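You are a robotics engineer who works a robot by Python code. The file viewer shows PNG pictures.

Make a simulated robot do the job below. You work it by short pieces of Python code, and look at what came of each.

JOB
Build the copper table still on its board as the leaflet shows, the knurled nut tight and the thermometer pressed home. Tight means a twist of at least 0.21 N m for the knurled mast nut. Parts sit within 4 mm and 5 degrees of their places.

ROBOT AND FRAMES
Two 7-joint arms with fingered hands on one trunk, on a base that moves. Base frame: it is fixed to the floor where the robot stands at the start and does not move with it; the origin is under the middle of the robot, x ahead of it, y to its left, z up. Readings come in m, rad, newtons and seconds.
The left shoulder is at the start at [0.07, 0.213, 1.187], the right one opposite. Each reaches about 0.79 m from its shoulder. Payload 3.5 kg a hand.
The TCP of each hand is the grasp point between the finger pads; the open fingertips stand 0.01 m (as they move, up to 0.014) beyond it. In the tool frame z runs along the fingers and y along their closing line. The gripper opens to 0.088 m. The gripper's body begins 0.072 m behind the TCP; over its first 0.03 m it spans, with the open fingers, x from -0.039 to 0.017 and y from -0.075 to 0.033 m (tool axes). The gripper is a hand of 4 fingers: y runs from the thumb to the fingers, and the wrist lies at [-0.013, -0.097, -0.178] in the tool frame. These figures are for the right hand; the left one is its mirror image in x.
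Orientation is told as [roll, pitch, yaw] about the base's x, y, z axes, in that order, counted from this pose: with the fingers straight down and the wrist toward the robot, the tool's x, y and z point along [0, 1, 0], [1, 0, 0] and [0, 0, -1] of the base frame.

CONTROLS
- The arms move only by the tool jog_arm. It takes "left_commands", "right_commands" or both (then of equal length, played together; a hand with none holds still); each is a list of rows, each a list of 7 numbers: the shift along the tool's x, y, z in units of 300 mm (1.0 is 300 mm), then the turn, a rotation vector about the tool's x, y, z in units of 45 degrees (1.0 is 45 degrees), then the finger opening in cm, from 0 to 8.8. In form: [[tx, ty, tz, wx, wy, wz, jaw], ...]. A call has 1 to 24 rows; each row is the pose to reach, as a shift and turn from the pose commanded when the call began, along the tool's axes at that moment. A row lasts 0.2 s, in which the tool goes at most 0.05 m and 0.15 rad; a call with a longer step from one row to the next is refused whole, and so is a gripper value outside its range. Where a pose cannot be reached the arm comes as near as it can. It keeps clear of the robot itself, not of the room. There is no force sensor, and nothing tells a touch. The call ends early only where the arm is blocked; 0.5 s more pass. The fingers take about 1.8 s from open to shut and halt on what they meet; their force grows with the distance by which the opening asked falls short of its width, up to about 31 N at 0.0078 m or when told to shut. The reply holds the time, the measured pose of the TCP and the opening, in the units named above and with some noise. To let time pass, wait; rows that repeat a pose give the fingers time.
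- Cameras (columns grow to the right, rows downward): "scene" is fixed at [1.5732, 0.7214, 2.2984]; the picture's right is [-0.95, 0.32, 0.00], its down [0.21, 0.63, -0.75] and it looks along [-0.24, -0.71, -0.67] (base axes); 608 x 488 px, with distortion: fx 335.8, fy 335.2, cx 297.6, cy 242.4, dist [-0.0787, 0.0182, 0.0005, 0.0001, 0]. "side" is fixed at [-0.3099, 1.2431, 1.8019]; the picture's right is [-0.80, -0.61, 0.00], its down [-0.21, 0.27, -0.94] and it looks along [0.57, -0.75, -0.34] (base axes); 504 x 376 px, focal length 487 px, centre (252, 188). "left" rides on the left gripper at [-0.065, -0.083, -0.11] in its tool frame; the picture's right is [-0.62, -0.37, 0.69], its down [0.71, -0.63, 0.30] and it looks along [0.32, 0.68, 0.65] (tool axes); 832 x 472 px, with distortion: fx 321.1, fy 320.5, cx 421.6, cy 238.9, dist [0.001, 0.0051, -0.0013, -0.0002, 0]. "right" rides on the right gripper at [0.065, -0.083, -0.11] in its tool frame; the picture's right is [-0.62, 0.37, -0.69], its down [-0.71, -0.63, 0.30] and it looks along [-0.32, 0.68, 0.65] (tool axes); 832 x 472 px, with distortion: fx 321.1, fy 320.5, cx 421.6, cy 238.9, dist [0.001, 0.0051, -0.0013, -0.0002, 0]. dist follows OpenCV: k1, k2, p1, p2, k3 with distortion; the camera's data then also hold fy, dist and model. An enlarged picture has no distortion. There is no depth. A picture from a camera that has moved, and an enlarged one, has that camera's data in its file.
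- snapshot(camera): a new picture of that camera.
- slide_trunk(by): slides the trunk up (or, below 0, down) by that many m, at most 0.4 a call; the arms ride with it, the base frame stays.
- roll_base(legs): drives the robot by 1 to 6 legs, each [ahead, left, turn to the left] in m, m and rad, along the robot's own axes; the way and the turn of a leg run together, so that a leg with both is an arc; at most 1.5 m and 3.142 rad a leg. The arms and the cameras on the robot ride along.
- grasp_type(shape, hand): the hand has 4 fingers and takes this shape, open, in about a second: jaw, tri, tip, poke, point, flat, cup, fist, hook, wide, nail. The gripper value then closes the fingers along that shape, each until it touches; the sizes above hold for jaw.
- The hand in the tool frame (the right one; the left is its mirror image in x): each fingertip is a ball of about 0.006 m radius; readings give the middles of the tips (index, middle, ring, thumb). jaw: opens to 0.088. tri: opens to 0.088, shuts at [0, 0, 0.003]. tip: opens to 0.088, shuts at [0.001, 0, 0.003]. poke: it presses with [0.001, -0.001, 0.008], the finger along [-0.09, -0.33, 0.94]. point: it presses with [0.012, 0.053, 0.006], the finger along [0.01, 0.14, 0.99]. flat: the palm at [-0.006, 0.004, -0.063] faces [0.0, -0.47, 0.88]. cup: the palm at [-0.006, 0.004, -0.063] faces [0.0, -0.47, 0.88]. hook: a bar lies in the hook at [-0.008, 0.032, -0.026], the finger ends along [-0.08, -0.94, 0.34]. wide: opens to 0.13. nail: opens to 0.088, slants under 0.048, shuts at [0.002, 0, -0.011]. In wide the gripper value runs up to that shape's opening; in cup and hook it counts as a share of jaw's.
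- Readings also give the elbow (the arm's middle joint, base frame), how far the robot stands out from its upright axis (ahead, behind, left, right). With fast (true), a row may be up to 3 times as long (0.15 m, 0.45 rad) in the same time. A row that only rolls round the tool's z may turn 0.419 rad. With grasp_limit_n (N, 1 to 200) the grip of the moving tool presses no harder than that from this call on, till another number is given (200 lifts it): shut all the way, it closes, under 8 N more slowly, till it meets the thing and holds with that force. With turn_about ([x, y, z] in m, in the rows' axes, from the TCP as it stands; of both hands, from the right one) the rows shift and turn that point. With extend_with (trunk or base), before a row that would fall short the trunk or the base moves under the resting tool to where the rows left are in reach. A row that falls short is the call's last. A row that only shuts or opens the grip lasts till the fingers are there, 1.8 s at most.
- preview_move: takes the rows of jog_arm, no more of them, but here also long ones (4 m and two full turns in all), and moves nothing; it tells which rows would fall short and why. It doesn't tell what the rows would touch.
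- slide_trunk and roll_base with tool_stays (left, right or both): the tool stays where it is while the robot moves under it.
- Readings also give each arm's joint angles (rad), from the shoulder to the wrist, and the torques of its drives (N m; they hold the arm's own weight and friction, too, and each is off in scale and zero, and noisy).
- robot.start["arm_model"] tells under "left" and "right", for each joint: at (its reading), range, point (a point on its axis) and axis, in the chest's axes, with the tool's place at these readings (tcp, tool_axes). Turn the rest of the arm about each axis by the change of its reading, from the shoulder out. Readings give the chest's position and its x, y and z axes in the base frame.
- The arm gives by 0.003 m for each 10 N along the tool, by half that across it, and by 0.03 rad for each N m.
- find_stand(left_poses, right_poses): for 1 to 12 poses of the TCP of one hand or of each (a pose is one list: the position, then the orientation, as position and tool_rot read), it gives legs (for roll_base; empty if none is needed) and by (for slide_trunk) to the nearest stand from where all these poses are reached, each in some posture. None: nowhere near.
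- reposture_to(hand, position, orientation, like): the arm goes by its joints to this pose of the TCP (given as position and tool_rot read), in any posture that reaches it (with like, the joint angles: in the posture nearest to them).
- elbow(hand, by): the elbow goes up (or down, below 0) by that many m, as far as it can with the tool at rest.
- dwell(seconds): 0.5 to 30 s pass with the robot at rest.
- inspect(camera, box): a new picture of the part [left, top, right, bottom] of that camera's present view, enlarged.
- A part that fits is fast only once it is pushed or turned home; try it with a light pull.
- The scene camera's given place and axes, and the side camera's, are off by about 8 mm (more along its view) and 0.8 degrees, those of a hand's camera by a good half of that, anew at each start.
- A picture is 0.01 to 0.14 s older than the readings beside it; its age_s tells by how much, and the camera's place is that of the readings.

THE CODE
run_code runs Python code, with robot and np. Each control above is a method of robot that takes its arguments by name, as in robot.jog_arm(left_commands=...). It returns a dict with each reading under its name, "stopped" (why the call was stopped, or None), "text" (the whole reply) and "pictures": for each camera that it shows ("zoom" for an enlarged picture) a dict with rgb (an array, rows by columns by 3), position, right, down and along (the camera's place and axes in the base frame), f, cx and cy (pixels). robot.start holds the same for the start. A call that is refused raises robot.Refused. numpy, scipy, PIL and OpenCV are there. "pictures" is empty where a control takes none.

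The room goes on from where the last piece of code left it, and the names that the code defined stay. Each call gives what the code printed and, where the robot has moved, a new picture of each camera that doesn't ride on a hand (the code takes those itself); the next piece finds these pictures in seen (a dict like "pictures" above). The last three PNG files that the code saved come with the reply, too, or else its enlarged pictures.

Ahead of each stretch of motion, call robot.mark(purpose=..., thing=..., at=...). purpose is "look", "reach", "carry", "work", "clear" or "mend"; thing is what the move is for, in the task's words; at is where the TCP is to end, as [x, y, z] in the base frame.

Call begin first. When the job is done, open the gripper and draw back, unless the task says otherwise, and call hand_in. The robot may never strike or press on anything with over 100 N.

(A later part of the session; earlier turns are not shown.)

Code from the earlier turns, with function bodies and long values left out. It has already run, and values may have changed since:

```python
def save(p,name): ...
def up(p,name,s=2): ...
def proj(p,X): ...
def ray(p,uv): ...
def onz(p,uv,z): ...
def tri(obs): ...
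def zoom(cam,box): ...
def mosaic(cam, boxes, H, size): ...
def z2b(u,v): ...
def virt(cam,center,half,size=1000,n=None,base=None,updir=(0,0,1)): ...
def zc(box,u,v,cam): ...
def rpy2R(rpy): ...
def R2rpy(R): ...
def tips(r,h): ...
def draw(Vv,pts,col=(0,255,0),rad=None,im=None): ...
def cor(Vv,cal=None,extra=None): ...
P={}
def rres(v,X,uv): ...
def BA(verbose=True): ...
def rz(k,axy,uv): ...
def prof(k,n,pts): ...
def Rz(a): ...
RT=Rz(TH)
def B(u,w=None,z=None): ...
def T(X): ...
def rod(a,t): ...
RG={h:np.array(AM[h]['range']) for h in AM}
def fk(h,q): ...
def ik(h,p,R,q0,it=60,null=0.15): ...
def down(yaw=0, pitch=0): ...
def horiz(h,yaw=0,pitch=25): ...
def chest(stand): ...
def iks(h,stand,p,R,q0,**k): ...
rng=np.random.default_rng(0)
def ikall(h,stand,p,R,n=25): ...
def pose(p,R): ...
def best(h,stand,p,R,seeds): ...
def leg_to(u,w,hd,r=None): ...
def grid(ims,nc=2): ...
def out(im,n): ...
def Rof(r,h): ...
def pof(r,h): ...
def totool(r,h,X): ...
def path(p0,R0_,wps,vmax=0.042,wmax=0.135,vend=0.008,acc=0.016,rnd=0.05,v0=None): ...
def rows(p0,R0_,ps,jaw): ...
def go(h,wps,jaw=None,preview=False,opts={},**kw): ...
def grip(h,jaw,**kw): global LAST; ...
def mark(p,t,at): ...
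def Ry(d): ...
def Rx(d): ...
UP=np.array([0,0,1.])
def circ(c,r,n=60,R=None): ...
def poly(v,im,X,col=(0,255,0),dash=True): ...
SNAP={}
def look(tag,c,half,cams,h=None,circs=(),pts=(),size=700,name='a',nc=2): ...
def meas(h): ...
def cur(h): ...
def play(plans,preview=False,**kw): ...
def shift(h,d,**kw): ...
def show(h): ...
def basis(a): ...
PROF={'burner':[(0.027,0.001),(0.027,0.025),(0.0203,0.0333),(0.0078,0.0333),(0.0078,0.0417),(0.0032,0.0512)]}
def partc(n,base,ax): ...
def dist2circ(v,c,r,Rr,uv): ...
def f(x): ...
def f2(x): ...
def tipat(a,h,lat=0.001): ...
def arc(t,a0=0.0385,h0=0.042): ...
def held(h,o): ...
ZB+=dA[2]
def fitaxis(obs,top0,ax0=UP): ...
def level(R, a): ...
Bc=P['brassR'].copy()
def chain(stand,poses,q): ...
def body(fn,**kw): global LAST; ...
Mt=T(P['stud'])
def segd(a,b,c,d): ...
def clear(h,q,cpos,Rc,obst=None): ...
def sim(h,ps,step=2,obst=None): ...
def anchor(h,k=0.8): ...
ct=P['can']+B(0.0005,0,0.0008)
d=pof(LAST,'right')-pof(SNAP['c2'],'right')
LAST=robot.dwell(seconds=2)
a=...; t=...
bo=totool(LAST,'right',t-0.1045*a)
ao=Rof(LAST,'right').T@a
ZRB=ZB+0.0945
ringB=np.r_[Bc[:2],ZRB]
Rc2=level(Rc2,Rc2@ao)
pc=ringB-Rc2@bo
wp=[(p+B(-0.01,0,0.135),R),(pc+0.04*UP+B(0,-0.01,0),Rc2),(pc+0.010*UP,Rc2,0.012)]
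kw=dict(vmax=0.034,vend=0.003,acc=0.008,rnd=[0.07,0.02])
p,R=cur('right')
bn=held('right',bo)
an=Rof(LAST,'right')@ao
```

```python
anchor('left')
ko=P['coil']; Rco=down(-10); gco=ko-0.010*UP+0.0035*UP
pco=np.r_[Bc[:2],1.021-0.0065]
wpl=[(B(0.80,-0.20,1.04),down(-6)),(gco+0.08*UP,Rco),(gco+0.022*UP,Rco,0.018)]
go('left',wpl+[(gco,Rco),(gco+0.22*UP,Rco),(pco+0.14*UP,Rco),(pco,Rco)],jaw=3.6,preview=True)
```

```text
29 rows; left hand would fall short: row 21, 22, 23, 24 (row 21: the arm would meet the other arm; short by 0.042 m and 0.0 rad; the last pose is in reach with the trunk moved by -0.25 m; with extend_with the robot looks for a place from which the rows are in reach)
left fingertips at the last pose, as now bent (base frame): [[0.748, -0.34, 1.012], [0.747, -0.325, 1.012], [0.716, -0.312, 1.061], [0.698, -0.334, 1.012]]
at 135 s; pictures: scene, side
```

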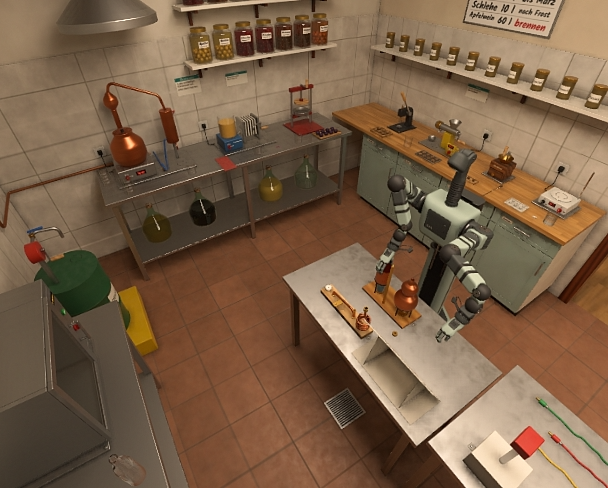

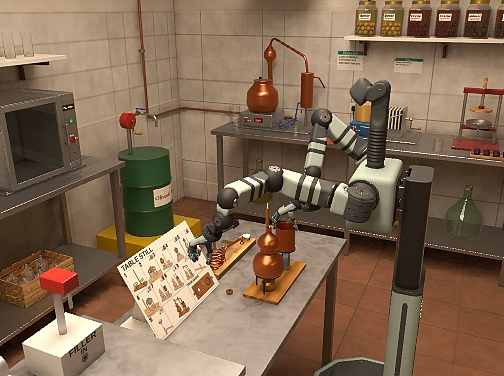

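```python
def worst(h,p,R,n=40,obst=None):
    cpos=np.array(LAST['chest position']); Rc=np.array(LAST['chest axes']).T; lo,hi=RG[h].T; o=[]
    for i in range(n):
        q0=np.array(LAST[h+'_joint angles'])+rng.normal(size=7)*0.7
        q,e,m=ik(h,Rc.T@(p-cpos),Rc.T@R,np.clip(q0,lo,hi),it=30,null=0)
        if e<0.002: o.append((round(float(q[2]),2),round(float(q[4]),2),round(float(m),2),int(clear(h,q,cpos,Rc,obst)[0]*1000)))
    o.sort(); print(o[::max(1,len(o)//14)]); return min(x[3] for x in o)
wc=worst('left',gco,Rco); print(wc)
assert wc>15
wait_r=B(0.80,-0.68,1.0)
mark('clear','can',wait_r)
grip('right',10.2)
p,R=cur('right')
pr=path(p,R,[(p+0.04*UP,R,0.015),(p+B(0.05,-0.08,0.06),down(5)),(wait_r,down(0))],vmax=0.035,vend=0.006,acc=0.012,rnd=[0.02,0.04])
pl=path(*cur('left'),wpl,vmax=0.042,vend=0.004,acc=0.012,rnd=[0.08,0.05])
mark('reach','coil',gco)
play({'right':(pr,10.2),'left':(pl,3.6)})
cpos=np.array(LAST['chest position']); Rc=np.array(LAST['chest axes']).T
print(clear('left',np.array(LAST['left_joint angles']),cpos,Rc),T(LAST['left_elbow']))
PROF['coil']=[(0.0138,0),(0.0375,0.021),(0.0375,0.075),(0.0108,0.1475),(0.0108,0.1675),(0.0063,0.1675)]
look('o1',ko,0.055,['scene','side','left'],'left',partc('coil',ko-0.1675*UP,UP))
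look('c7',ringB+0.06*UP,0.085,['scene','side'],None,partc('can',ringB-0.004*UP,UP)+[(ringB,0.045)],size=800,name='b')
```

```text
[(-0.4, -0.39, 0.0, 72), (-0.37, -0.37, 0.02, 72), (-0.37, -0.37, 0.02, 72), (-0.27, -0.3, 0.06, 72), (0.02, -0.06, 0.19, 72)]
72
right t 137.7 T [ 0.6361 -0.4792  0.9432] rpy [ 0.2  1.1 10.1] w 0.1015 q [2.332, -0.035, 0.679, 2.318, 0.677, 0.48, 0.389] tq [10.64, 1.5, 2.25, -0.92, 0.16, 0.53, -0.08] stop None
[[4.6, 56.3, -1.7], [-10.8, 56.2, 0.1], [-22.8, 57.4, -3.9], [1.6, -56.1, -2.7]]
["left joints allow a turn about the tool's z of: [0.873, -0.873]", "right joints allow a turn about the tool's z of: [1.745, -2.618]"]
right t 143.2 T [ 0.8018 -0.6803  1.0008] rpy [ 0.1  0.2 -0.1] w 0.1015 q [2.409, 0.518, 0.321, 1.847, 0.44, 0.098, -0.375] tq [12.57, -4.83, 4.06, -3.66, -0.3, 0.35, -0.04] stop None
left t 143.2 T [ 0.8938 -0.3322  0.9501] rpy [ 0.3  0.2 -9.8] w 0.0363 q [2.016, -0.145, 0.152, 1.161, 0.049, -0.204, -0.079] tq [24.67, 2.44, -0.01, -3.35, -0.05, 0.51, 0.13] stop None
  meas-cmd mm [ 1.8 -0.3  0.8] deg [ 0.06  0.17 -0.05]
  meas-cmd mm [ 0.  -0.9  0.6] deg [0.31 0.12 0.15]
(np.float64(0.07062300992197115), 'mast', 5) [ 0.56065306 -0.25647953  1.3024    ]
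at 143 s; pictures: scene, side, a.png, b.png
```

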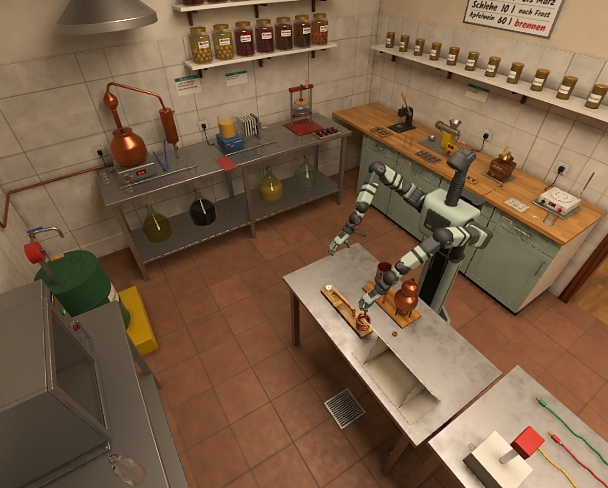

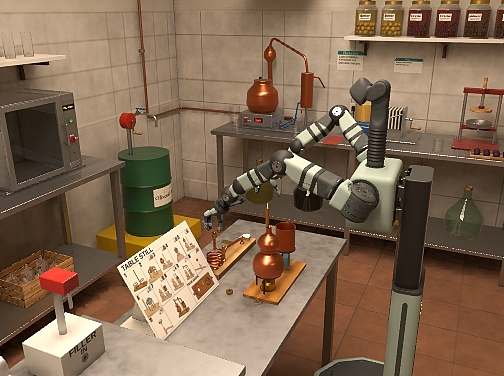

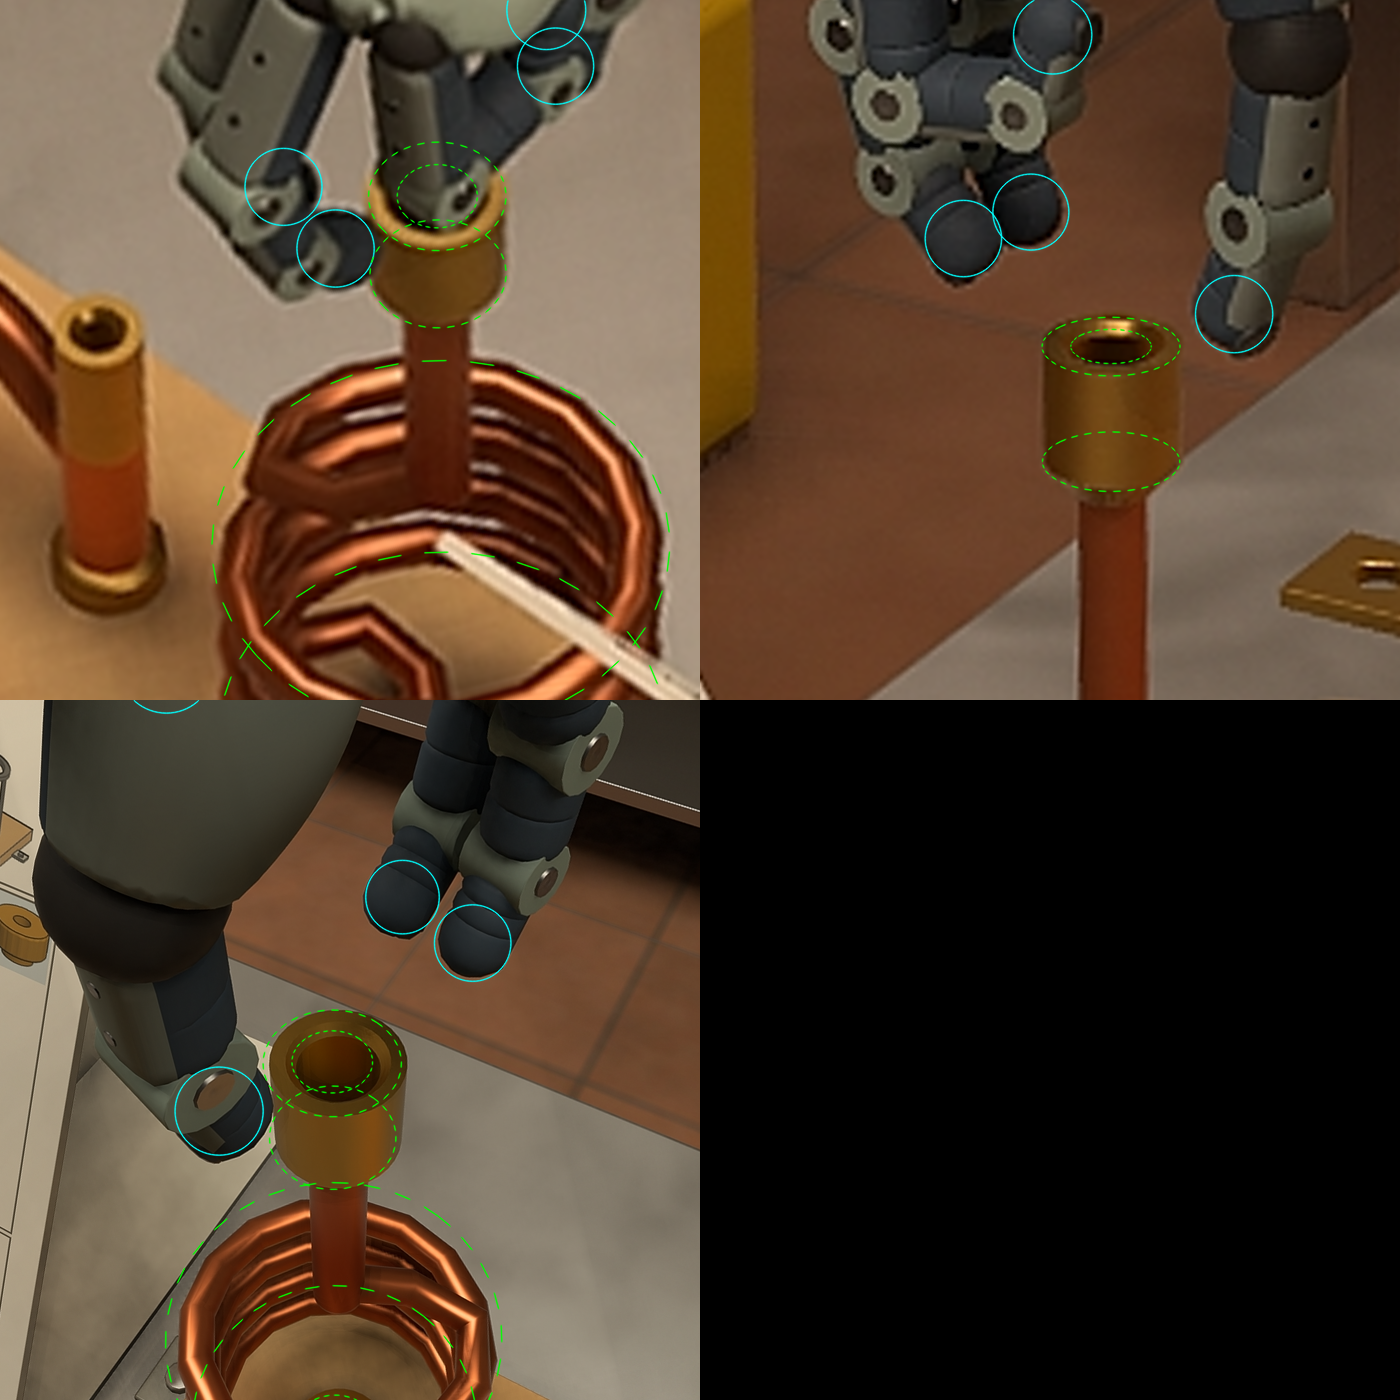

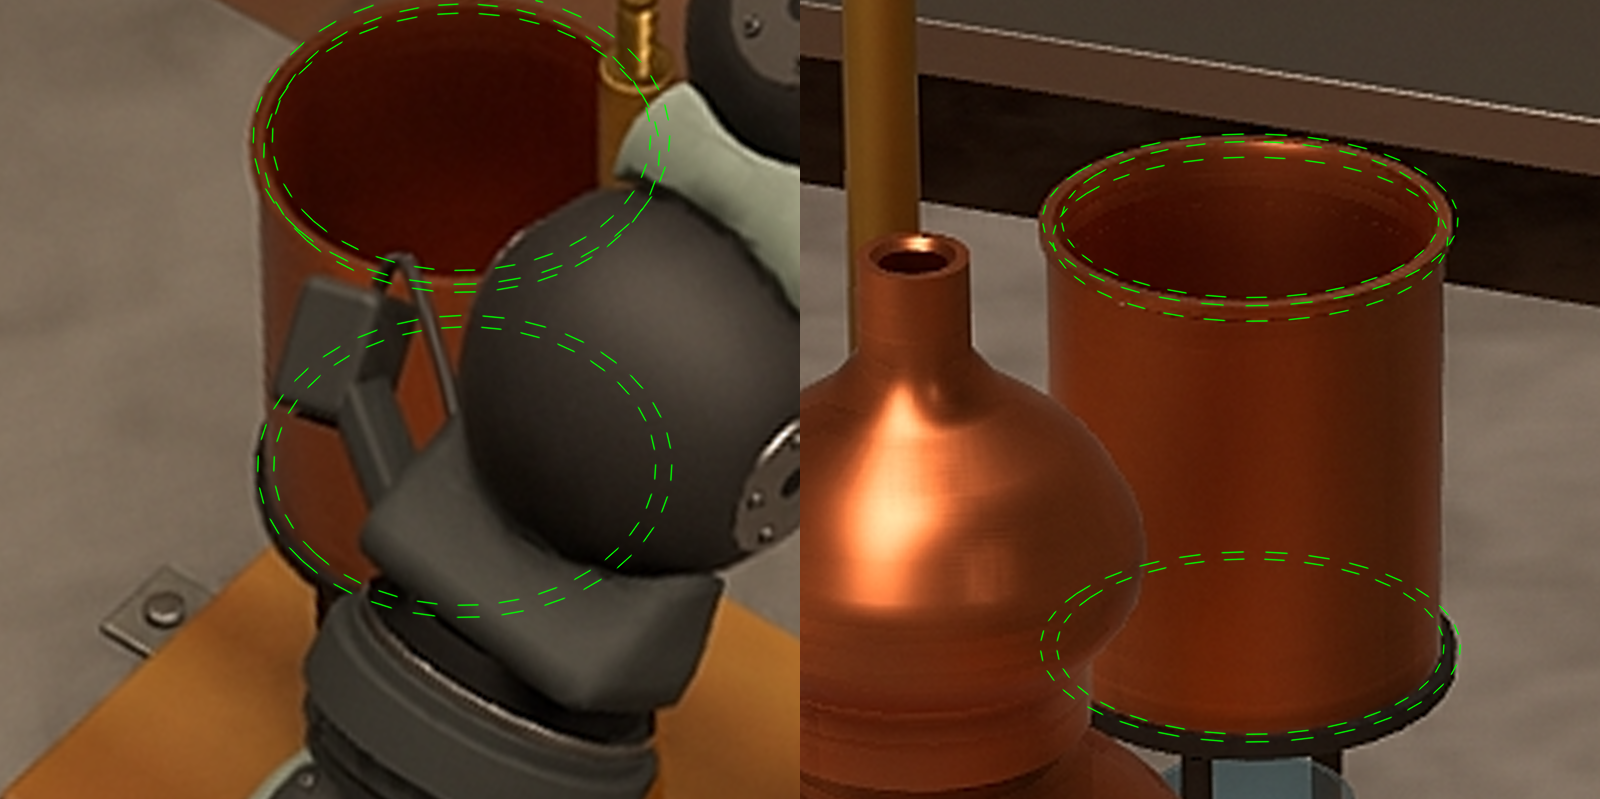

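```python
go('left',[(gco+B(0.0004,0.0002,-0.001),Rco)],vmax=0.012,vend=0.003,acc=0.005)
grip('left',0,grasp_limit_n=14); SNAP['o2']=LAST
mark('carry','coil',pco)
shift('left',0.032*UP,vmax=0.008,vend=0.003,acc=0.003)
print(LAST['left_fingertips'])
d=pof(LAST,'left')-pof(SNAP['o2'],'left')
look('o3',ko+d-0.095*UP,0.115,['scene','side','left','right'],None,partc('coil',ko+d-0.1675*UP,UP),size=900)
```

```text
["left joints allow a turn about the tool's z of: [0.873, -0.873]"]
left t 144.3 T [ 0.894  -0.3317  0.9282] rpy [ 0.3  0.2 -9.8] w 0.0363 q [1.96, -0.148, 0.143, 1.136, 0.047, -0.175, -0.082] tq [23.6, 1.64, 0.08, -3.25, -0.09, 0.57, 0.1] stop None
  meas-cmd mm [-0.1 -0.7  1.7] deg [0.31 0.12 0.15]
left t 146.2 T [ 0.8938 -0.3319  0.9278] rpy [ 0.3  0.2 -9.8] w 0.0143 q [1.96, -0.148, 0.143, 1.136, 0.047, -0.173, -0.082] tq [24.61, 1.72, 0.05, -3.29, 0.04, 0.46, 0.11] stop None
[[-7.3, 14.0, 2.7], [8.0, 12.4, 3.2], [21.0, -5.6, -51.2], [0.3, -13.3, 2.5]]
["left joints allow a turn about the tool's z of: [0.873, -0.873]"]
left t 147.8 T [ 0.8942 -0.331   0.9589] rpy [ 0.3  0.2 -9.8] w 0.0137 q [2.039, -0.143, 0.154, 1.173, 0.047, -0.215, -0.077] tq [26.46, 2.58, 0.2, -3.9, -0.07, 0.63, 0.16] stop None
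  meas-cmd mm [ 0.1 -0.   0.4] deg [0.31 0.12 0.15]
[[-0.0073, 0.014, 0.0027], [0.008, 0.0124, 0.0032], [0.0209, -0.0046, -0.0551], [0.0003, -0.0133, 0.0025]]
at 148 s; pictures: scene, side, a.png
```

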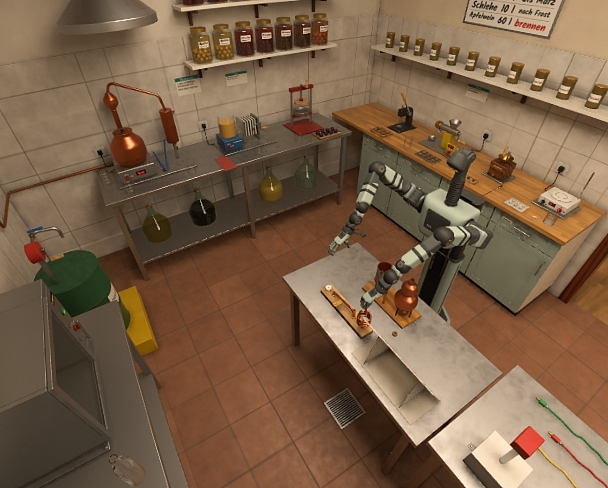

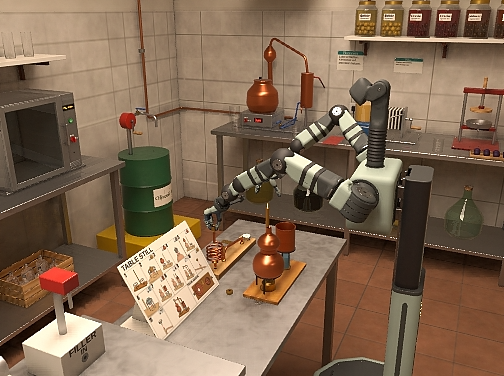

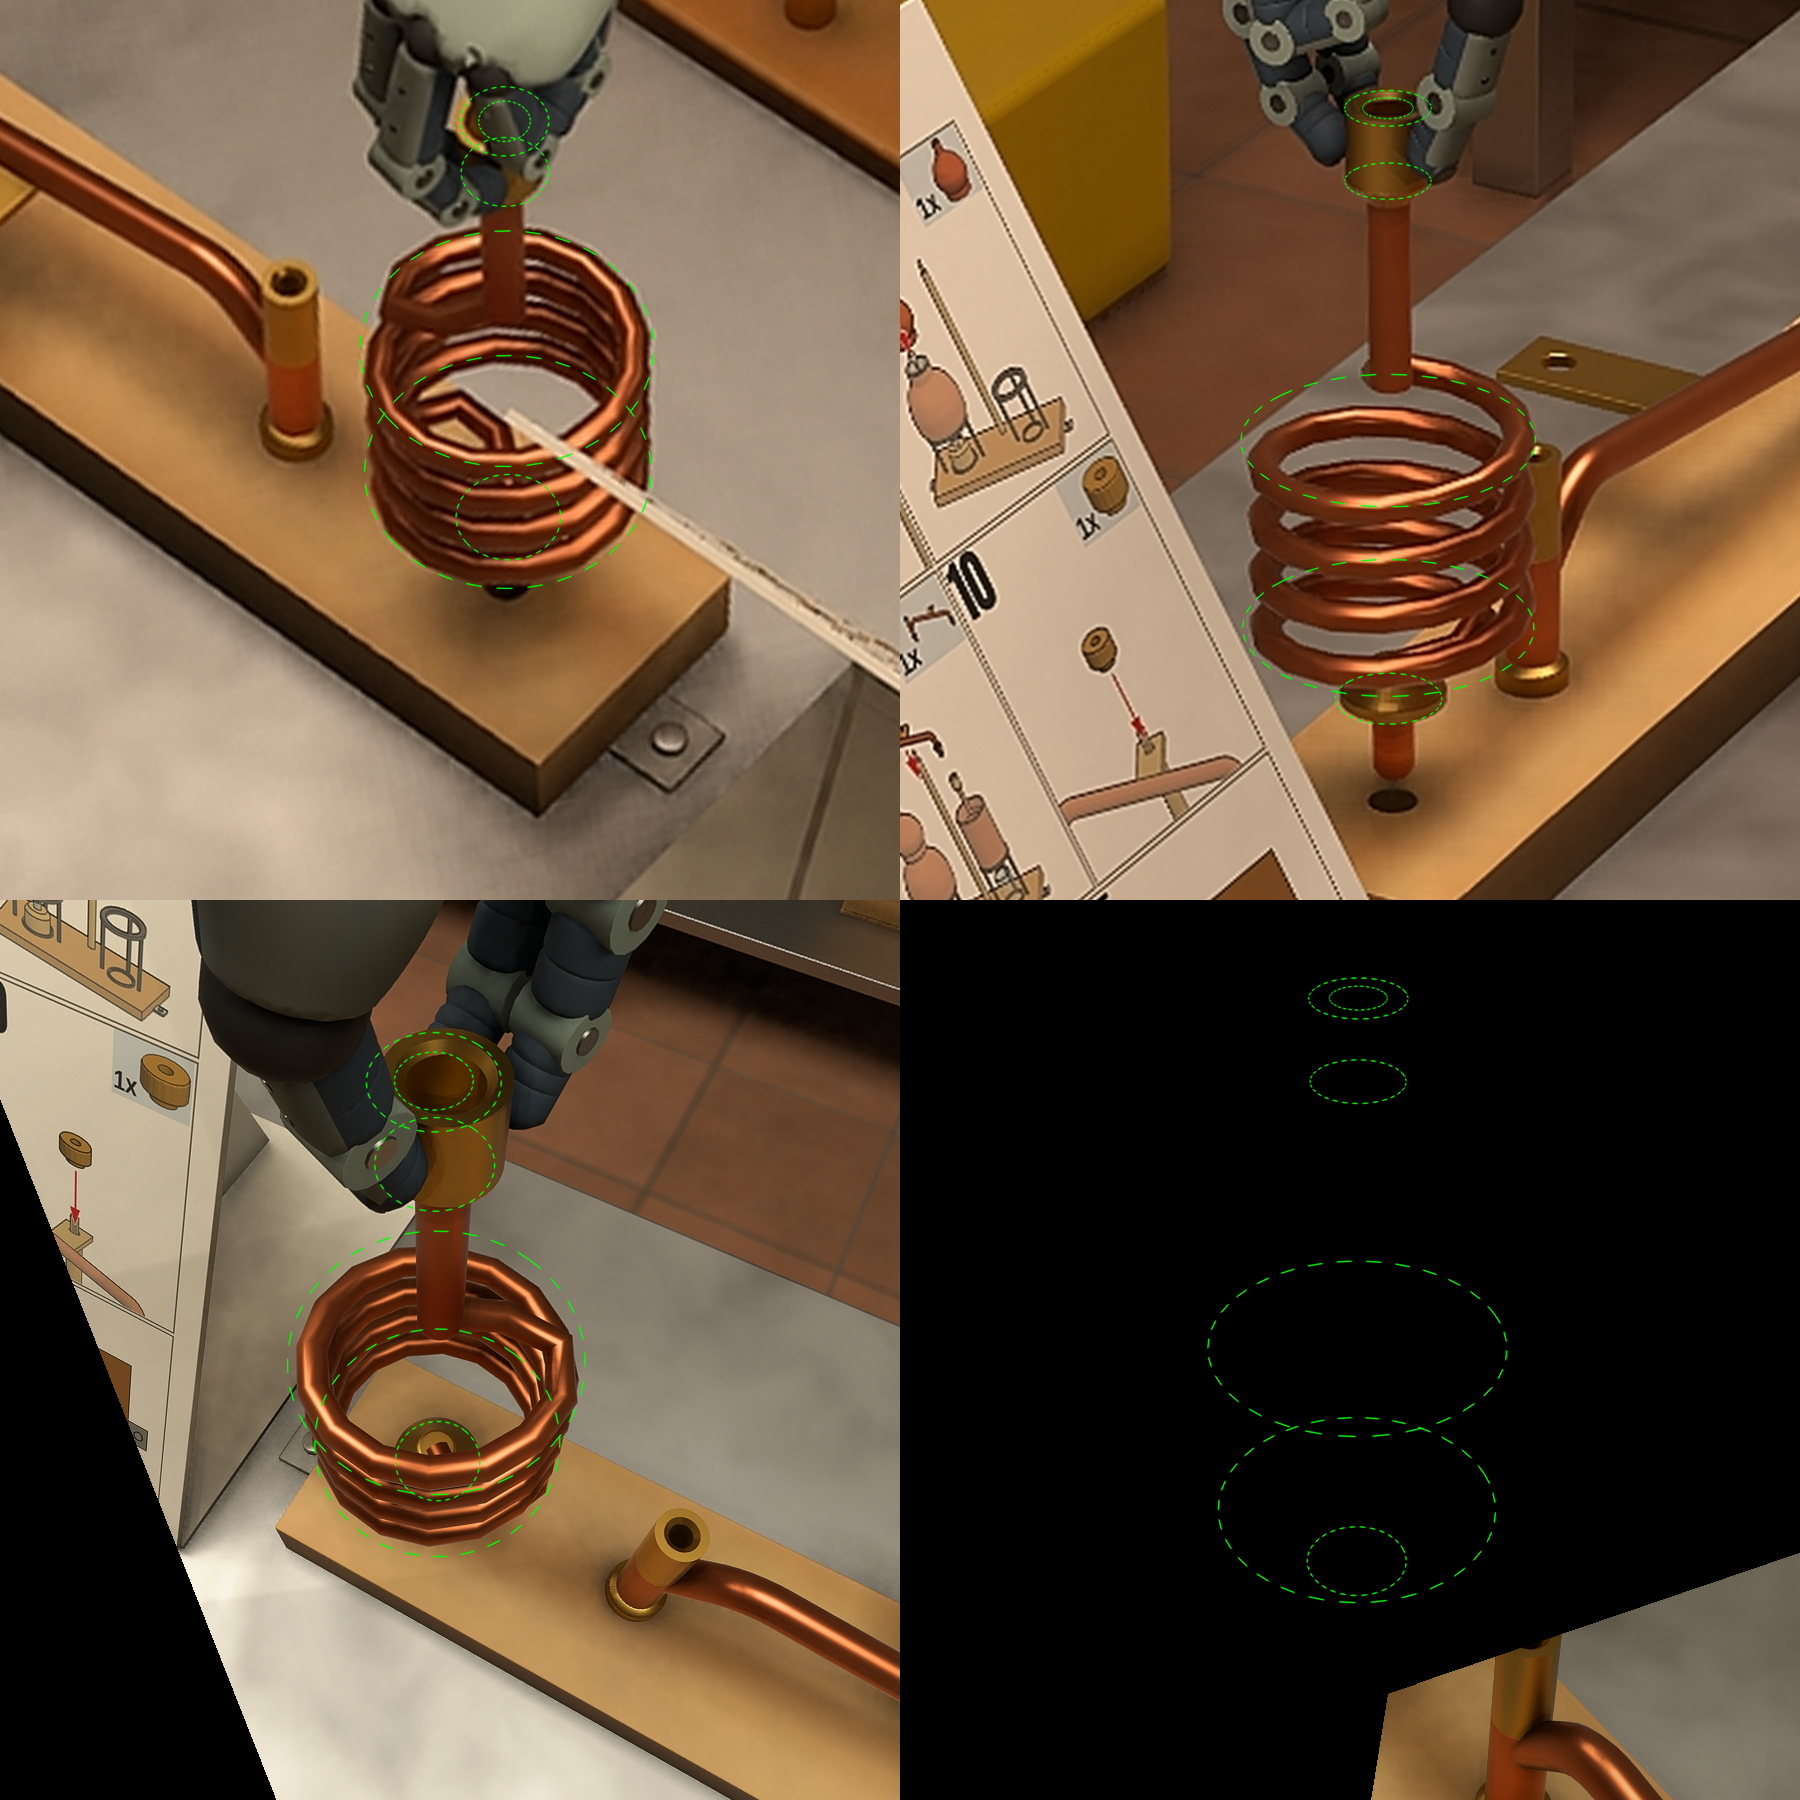

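```python
to=totool(LAST,'left',ko+d)
canTop=ringB+0.1005*UP+B(0.0007,0,0)
def Pco(ztop): return np.r_[canTop[:2],ztop]-Rco@to
p,R=cur('left')
wp=[(np.r_[p[:2],1.10]+B(-0.02,-0.02,0),Rco),(B(0.765,-0.495,1.16),Rco),(Pco(1.165),Rco),(Pco(1.118),Rco,0.014)]
kw=dict(vmax=0.034,vend=0.003,acc=0.008,rnd=[0.08,0.06,0.016])
ps=path(p,R,wp,**kw); pth=np.array([T(x[0]) for x in ps]); print('mast gap',np.min(np.linalg.norm(pth[:,:2]-Mt[:2],axis=1))-0.045)
r=go('left',wp,preview=True,**kw)
assert 'every row' in r['text']
mark('carry','coil',Pco(1.021))
go('left',wp,**kw)
tn=held('left',to); print(T(tn-canTop)*1000)
look('o4',canTop+0.05*UP,0.125,['scene','side','left','right'],None,partc('coil',tn-0.1675*UP,UP)+[(canTop,0.0436)],size=900)
```

```text
mast gap 0.04252116546381847
19 rows; every row is in reach
left fingertips at the last pose, as now bent (base frame): [[0.739, -0.34, 1.109], [0.737, -0.325, 1.109], [0.72, -0.313, 1.167], [0.711, -0.334, 1.11]]
["left joints allow a turn about the tool's z of: [3.142, -0.524]"]
left t 152.1 T [ 0.6352 -0.483   1.111 ] rpy [ 0.3  0.2 -9.8] w 0.0137 q [2.67, -0.054, 1.103, 2.025, 0.819, -0.159, 0.307] tq [13.15, 7.19, 1.69, -3.43, 0.4, 0.59, 0.14] stop None
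  meas-cmd mm [ 1.  -0.6 -0.9] deg [0.31 0.12 0.15]
[  1.00529131  -0.58799866 165.81167305]
at 152 s; pictures: scene, side, a.png
```

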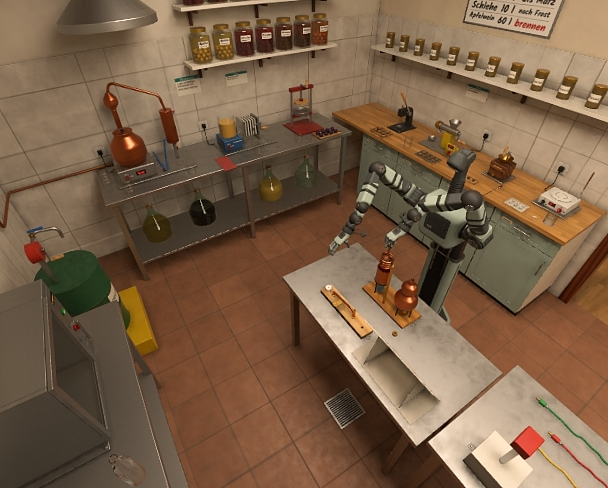

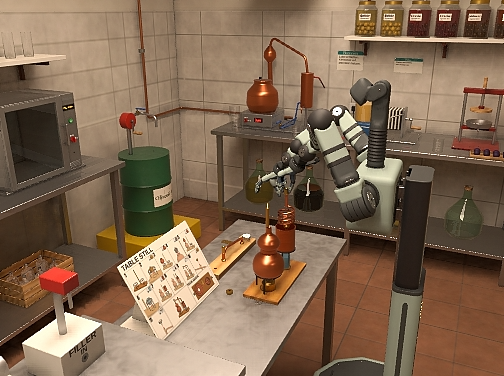

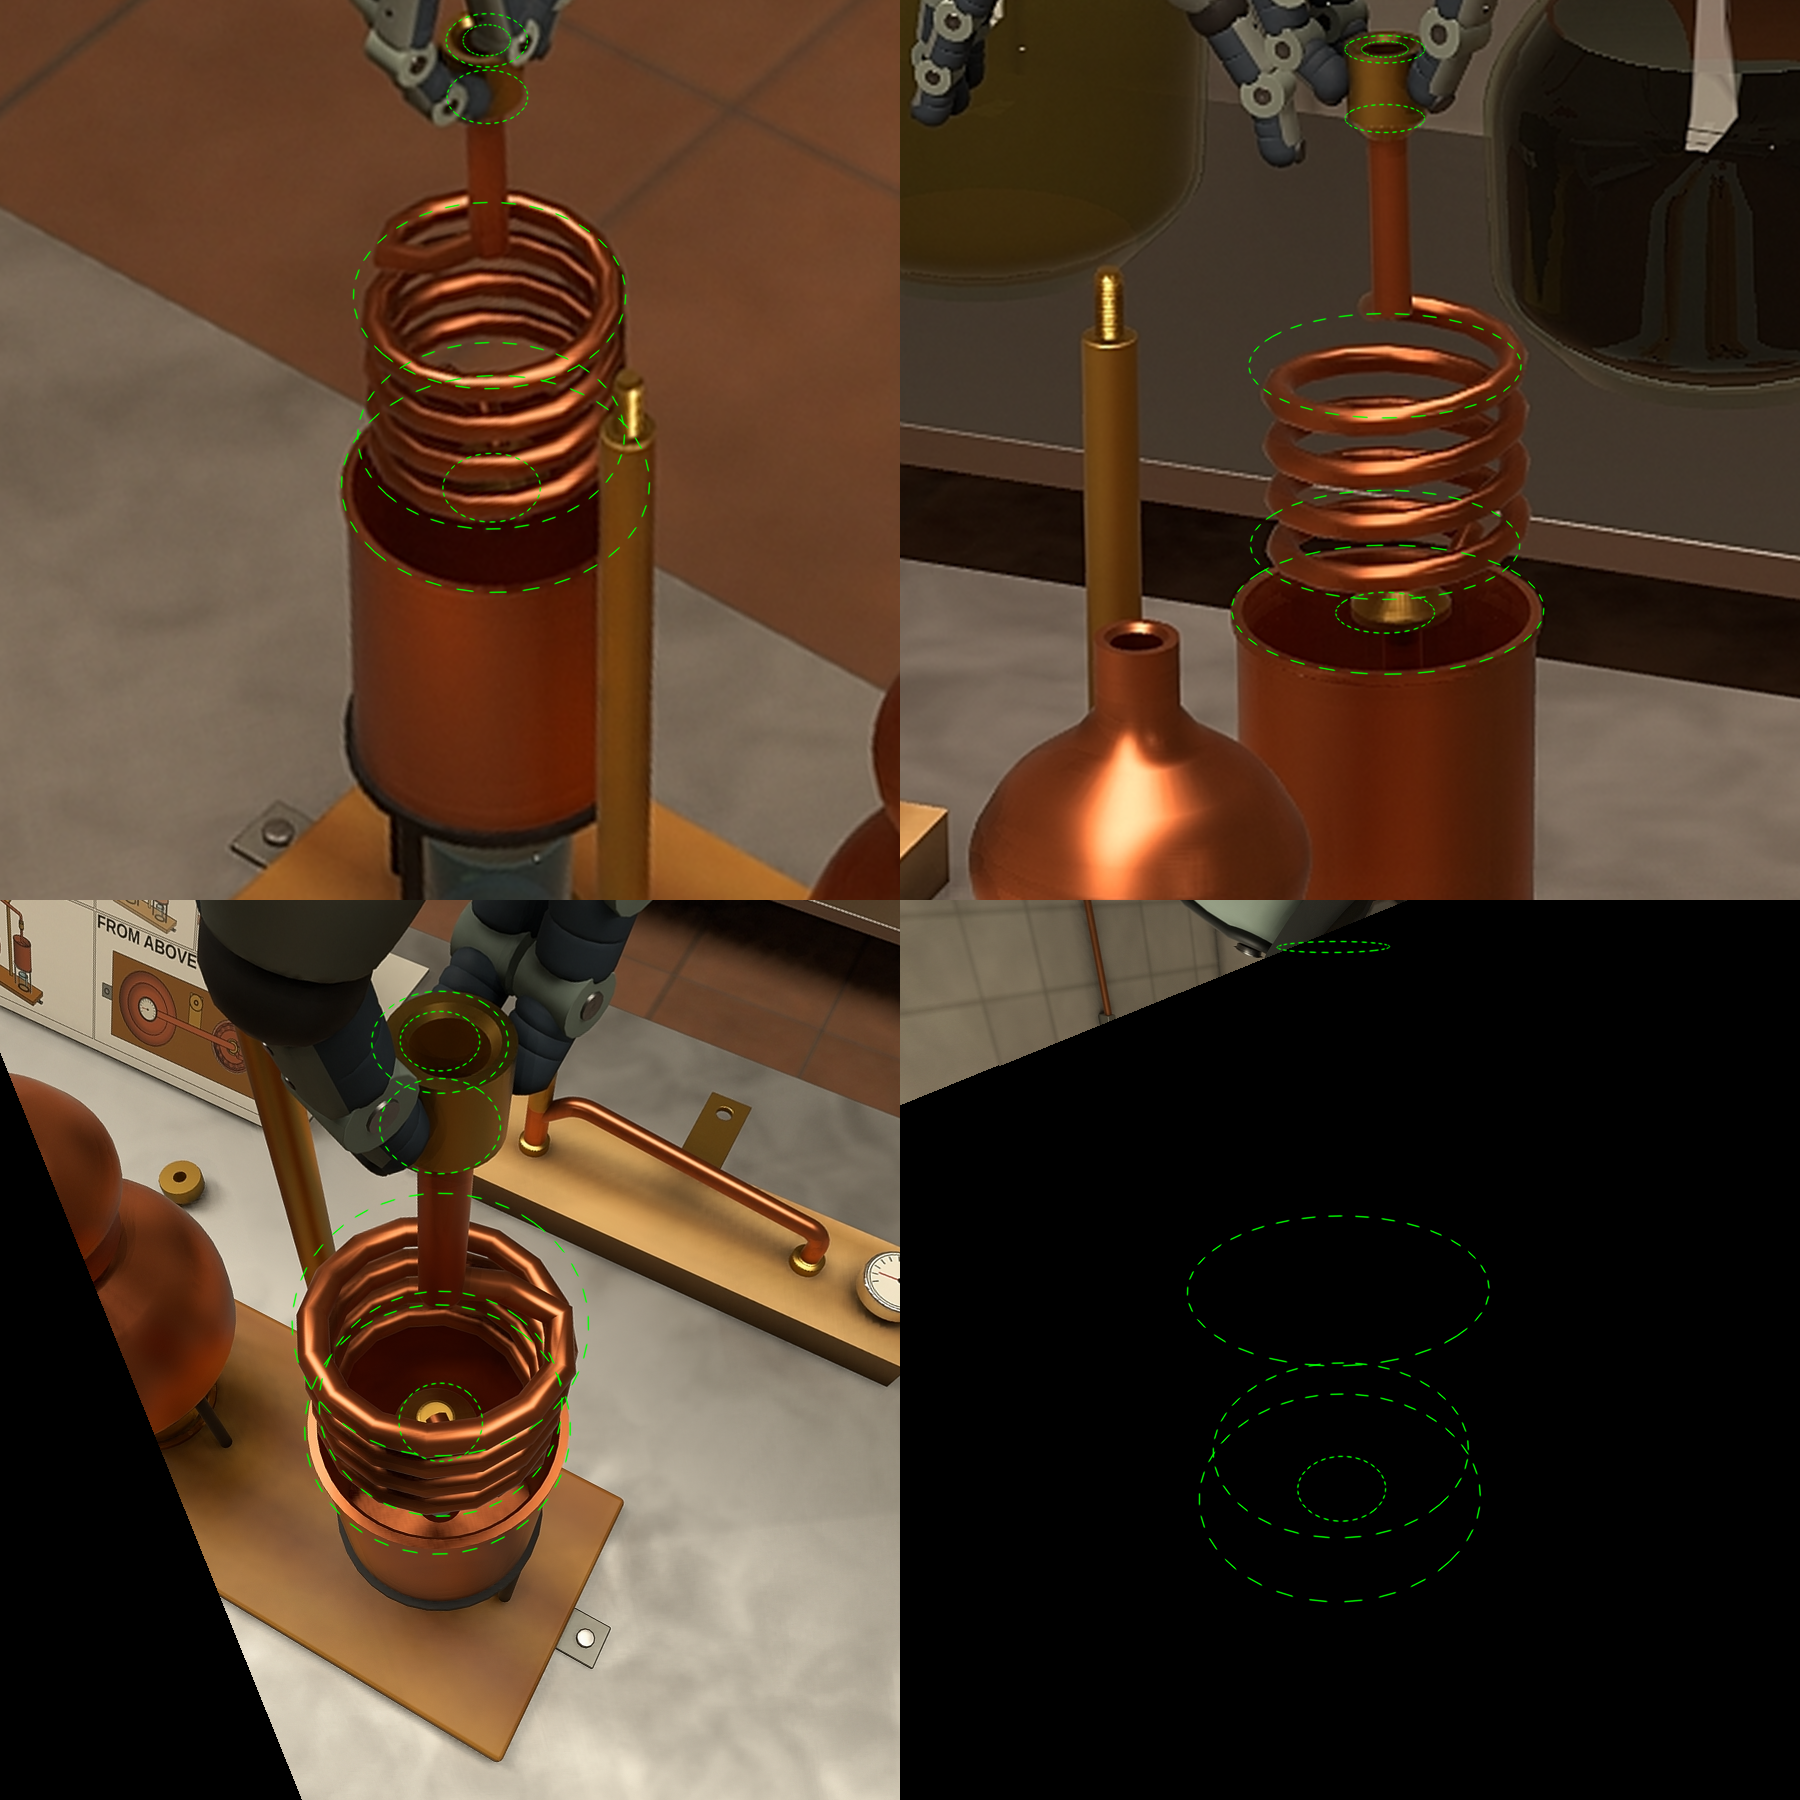

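```python
t,a=fitaxis([(('o4','side'),0,486,48),(('o4','side'),0.075,493.5,None),(('o4','side'),0.163,501,None),(('o4','scene'),0.03,487,None),(('o4','scene'),0.07,489,None),(('o4','scene'),0.125,496,None),(('o4','left'),0,447,142),(('o4','left'),0.07,441,None),(('o4','left'),0.158,435,513)],tn)
to=totool(LAST,'left',t); ao=Rof(LAST,'left').T@a
dpos=pof(LAST,'left')-cur('left')[0]; dR=Rof(LAST,'left')@cur('left')[1].T
Rco2=level(cur('left')[1],a)
def Pco(ztop): return np.r_[canTop[:2],ztop]-dR@Rco2@to-np.r_[dpos[:2],0]*0.5
go('left',[(Pco(1.108),Rco2),(Pco(1.051),Rco2)],vmax=0.009,vend=0.002,acc=0.003,rnd=0.004)
tn=held('left',to); an=Rof(LAST,'left')@ao; print(T(tn-canTop)*1000,T(tn-0.19*an-canTop)*1000)
look('o5',canTop+0.025*UP,0.09,['scene','side','left'],None,partc('coil',tn-0.1675*an,an)+[(canTop,0.0436)],size=800)
```

```text
top [ 0.6349 -0.4837  1.1176] tilt(u,w) deg [ 1.2 -0.5] res [ 0.3 -0.7 -0.6 -1.3 -0.3  0.3 -0.1 -0.1 -0.  -0.4 -0.1  1.7]
["left joints allow a turn about the tool's z of: [3.142, -0.175]"]
left t 154.5 T [ 0.6345 -0.4817  1.0442] rpy [-0.4 -1.2 -9.8] w 0.0146 q [2.553, -0.147, 1.031, 2.101, 0.792, 0.073, 0.414] tq [13.26, 7.03, 1.58, -2.89, 0.54, 0.69, 0.16] stop None
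  meas-cmd mm [ 0.4 -0.9 -0.2] deg [-0.06  0.06  0.15]
[-0.08818183 -0.56909058 99.48974565] [  0.12961927  -1.79781595 -90.5061564 ]
at 155 s; pictures: scene, side, a.png
```

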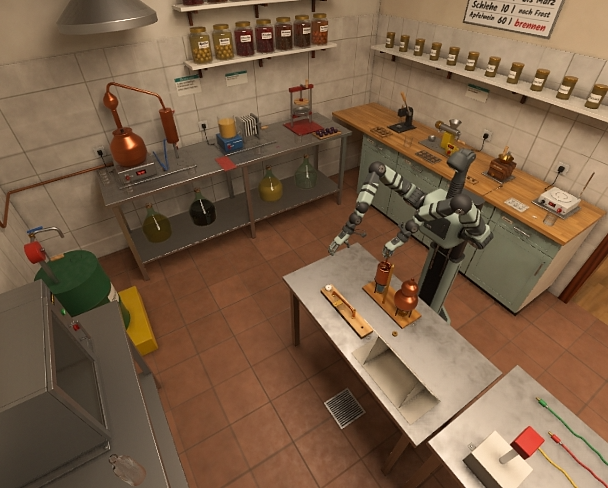

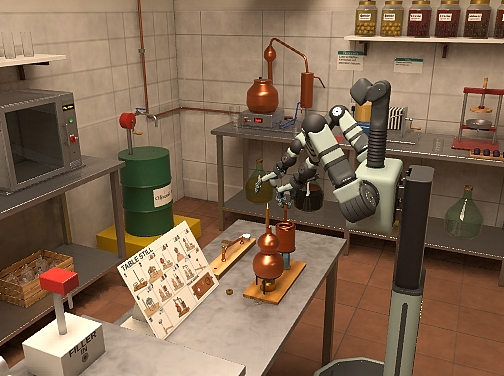

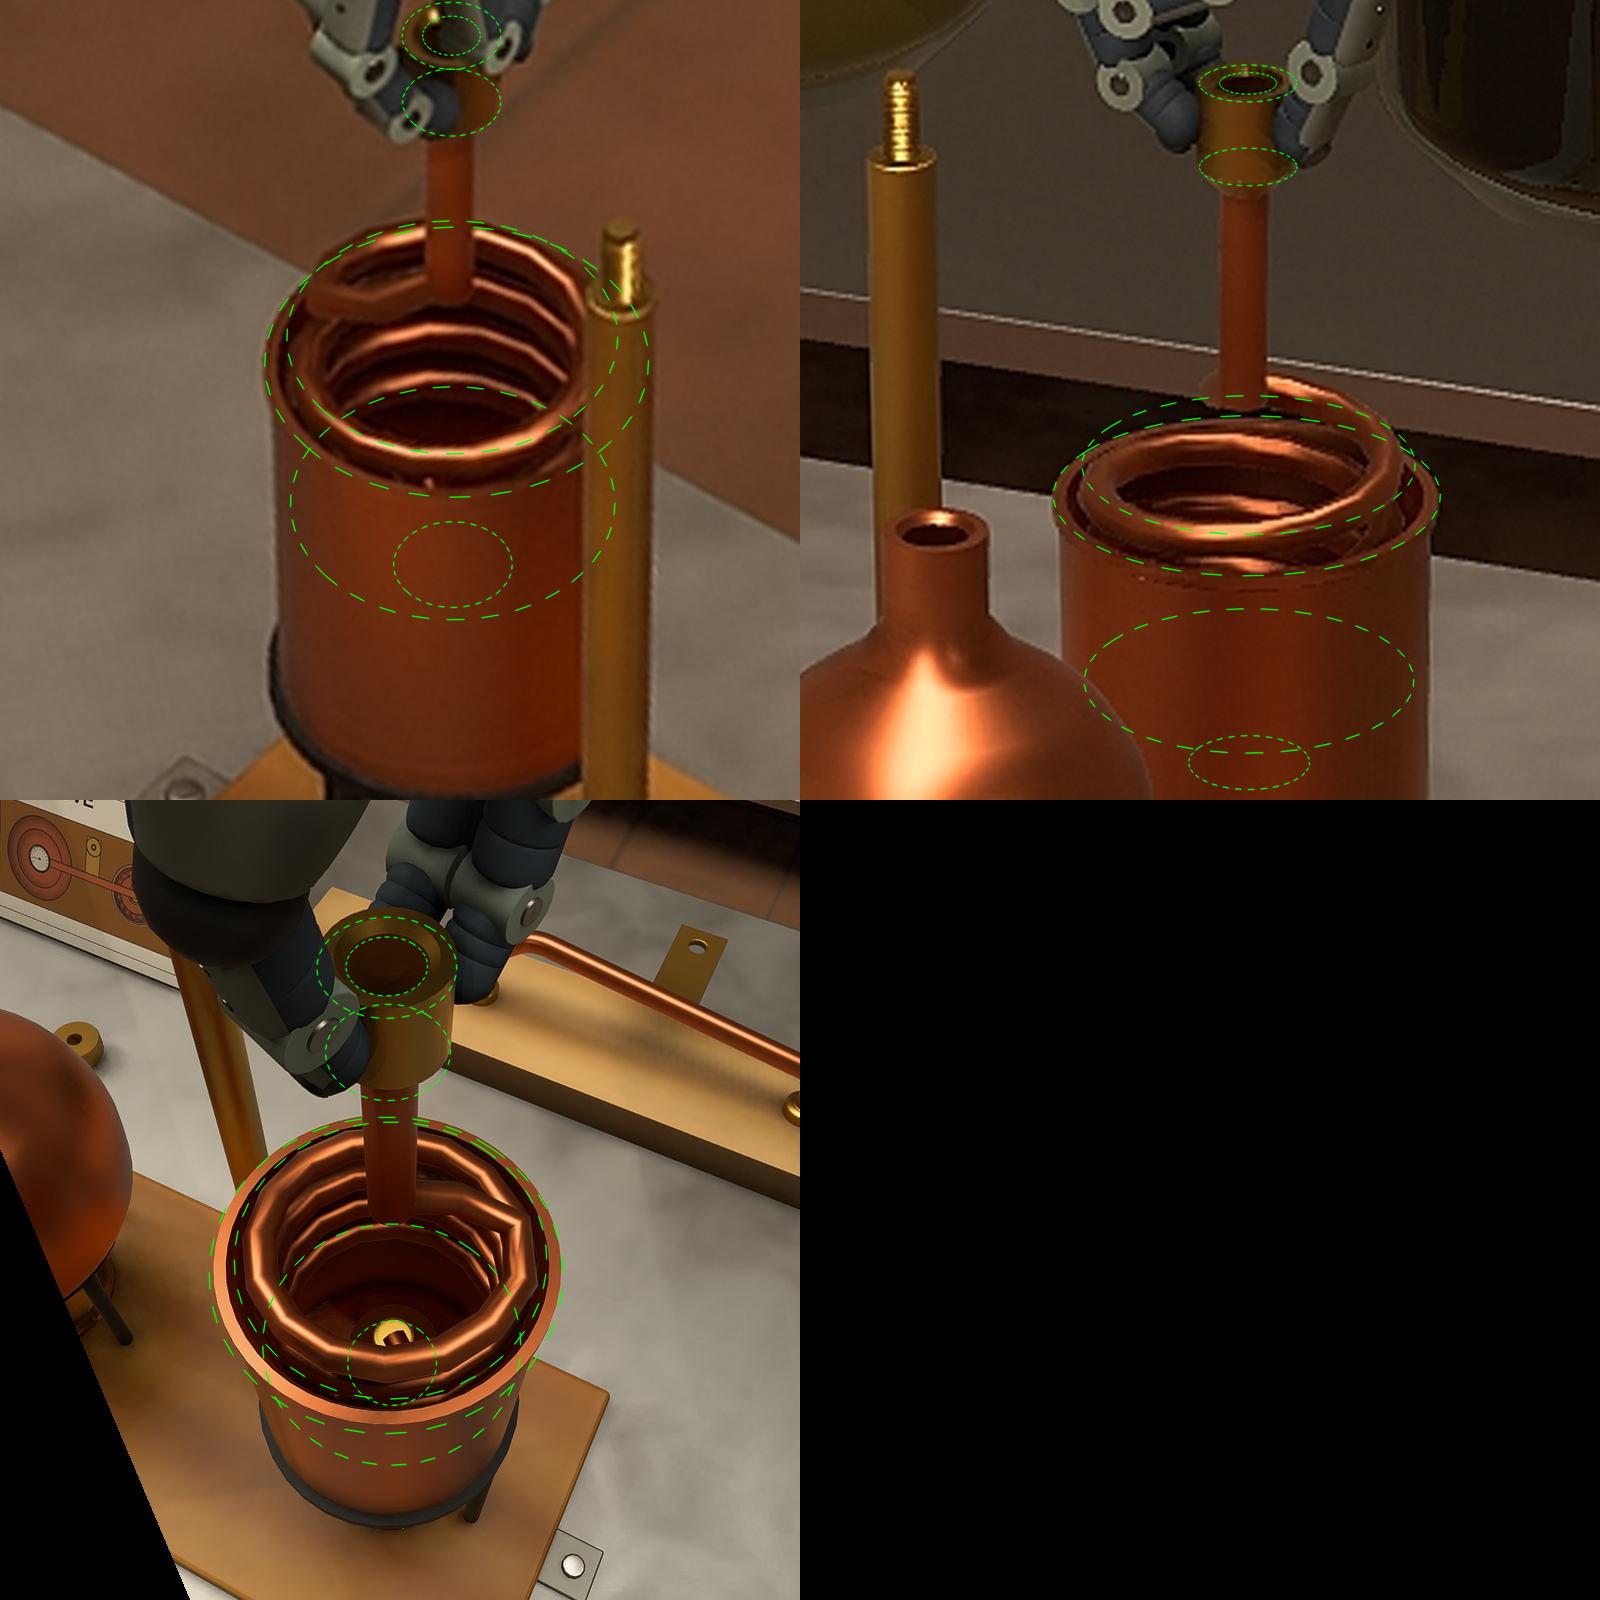

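```python
print(to,ao,canTop)
print(T(Pco(1.0205)), T(cur('left')[0]))
show('left'); show('right')
print(LAST.keys())
print({k:np.round(T(v),4) for k,v in P.items()})
print(PROF.keys())
```

```text
[-0.00075502 -0.0002157  -0.00663244] [-0.00082318  0.01876279 -0.99982362] [ 0.72394129 -0.33185017  0.95134182]
[ 0.63408203 -0.48082327  1.01387221] [ 0.63408203 -0.48082327  1.04437221]
left t 154.5 T [ 0.6345 -0.4817  1.0442] rpy [-0.4 -1.2 -9.8] w 0.0146 q [2.553, -0.147, 1.031, 2.101, 0.792, 0.073, 0.414] tq [13.26, 7.03, 1.58, -2.89, 0.54, 0.69, 0.16] stop None
right t 154.5 T [ 0.7998 -0.679   1.001 ] rpy [ 0.1  0.2 -0.1] w 0.1015 q [2.41, 0.515, 0.323, 1.843, 0.442, 0.094, -0.374] tq [13.26, -4.22, 3.94, -3.23, -0.39, 0.42, -0.05] stop None
dict_keys(['stopped', 'text', 't', 'left_position', 'left_tool_rot', 'left_gripper_width', 'left_shape', 'left_fingertips', 'left_joint angles', 'left_joint torques', 'left_elbow', 'right_position', 'right_tool_rot', 'right_gripper_width', 'right_shape', 'right_fingertips', 'right_joint angles', 'right_joint torques', 'right_elbow', "left joints allow a turn about the tool's z of", 'trunk travel left (down, up)', 'robot x, y, heading', 'stands out', 'chest position', 'chest axes', 'pictures'])
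{'boiler': array([ 0.6324, -0.736 ,  0.8528]), 'brassL': array([ 0.6336, -0.2969,  0.7585]), 'brassR': array([ 0.6334, -0.4818,  0.7586]), 'coil': array([ 0.8937, -0.3312,  0.934 ]), 'glass': array([0.7354, 0.1116, 0.7964]), 'helmet': array([ 0.7366, -0.1108,  0.839 ]), 'hole': array([ 0.9421, -0.5088,  0.807 ]), 'knob': array([ 0.5538, -0.1169,  0.7996]), 'leaf': array([ 0.8335, -0.2534,  0.7435]), 'mastfoot': array([ 0.6818, -0.3991,  0.757 ]), 'nut': array([ 0.7651, -0.2138,  0.7569]), 'port': array([ 0.8937, -0.4066,  0.835 ]), 'rFLt': array([ 0.9332, -0.2872,  0.7666]), 'rFRt': array([ 0.9345, -0.6658,  0.7667]), 'rNLb': array([ 0.8537, -0.2875,  0.742 ]), 'rNLt': array([ 0.8537, -0.2877,  0.7665]), 'rNRt': array([ 0.8546, -0.6661,  0.7667]), 'screwL': array([ 0.6338, -0.205 ,  0.7465]), 'screwR': array([ 0.6344, -0.5693,  0.7465]), 'shoulder': array([ 0.6818, -0.399 ,  1.0575]), 'stud': array([ 0.6818, -0.3991,  1.0767]), 'thermo': array([ 0.8944, -0.6417,  0.7869]), 'wick': array([0.6084, 0.0043, 0.7922]), 'can': array([ 0.8862, -0.764 ,  0.8455]), 'pipeR': array([ 0.8942, -0.5918,  0.7709]), 'lA1': array([ 0.6848, -0.2971,  0.7564]), 'lA2': array([ 0.6302, -0.2469,  0.7569]), 'lA3': array([ 0.6306, -0.3471,  0.7565]), 'lB1': array([ 0.6758, -0.4825,  0.7565]), 'lB2': array([ 0.6314, -0.4422,  0.7568]), 'lB3': array([ 0.6324, -0.5236,  0.756 ])}
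dict_keys(['burner', 'boiler', 'basket', 'helmet', 'glass', 'can', 'coil'])
at 155 s; pictures: none, as the robot has not moved
```

```python
p,R=cur('left')
pf=p+B(np.array([-0.0008,0.0012,0]))-0.0305*UP if False else p+RT@np.array([-0.0008,0.0012,-0.0305])
mark('carry','coil',pf)
go('left',[(p+RT@np.array([-0.0008,0.0012,-0.003]),R),(pf+0.015*UP,R)],vmax=0.005,vend=0.003,rnd=0.002)
top=held('left',to); ax=meas('left')[1]@ao
look('o6',top-0.07*UP,0.11,['side','scene'],h='left',circs=partc('coil',top-ax*0.1675,ax))
```

```text
["left joints allow a turn about the tool's z of: [2.967, -0.175]"]
left t 155.7 T [ 0.6334 -0.4802  1.0293] rpy [-0.3 -1.2 -9.8] w 0.0146 q [2.522, -0.171, 1.012, 2.11, 0.787, 0.117, 0.431] tq [13.42, 7.41, 1.68, -2.73, 0.54, 0.64, 0.16] stop None
  meas-cmd mm [ 0.1 -0.6  0.4] deg [0.05 0.04 0.15]
at 156 s; pictures: scene, side, a.png
```

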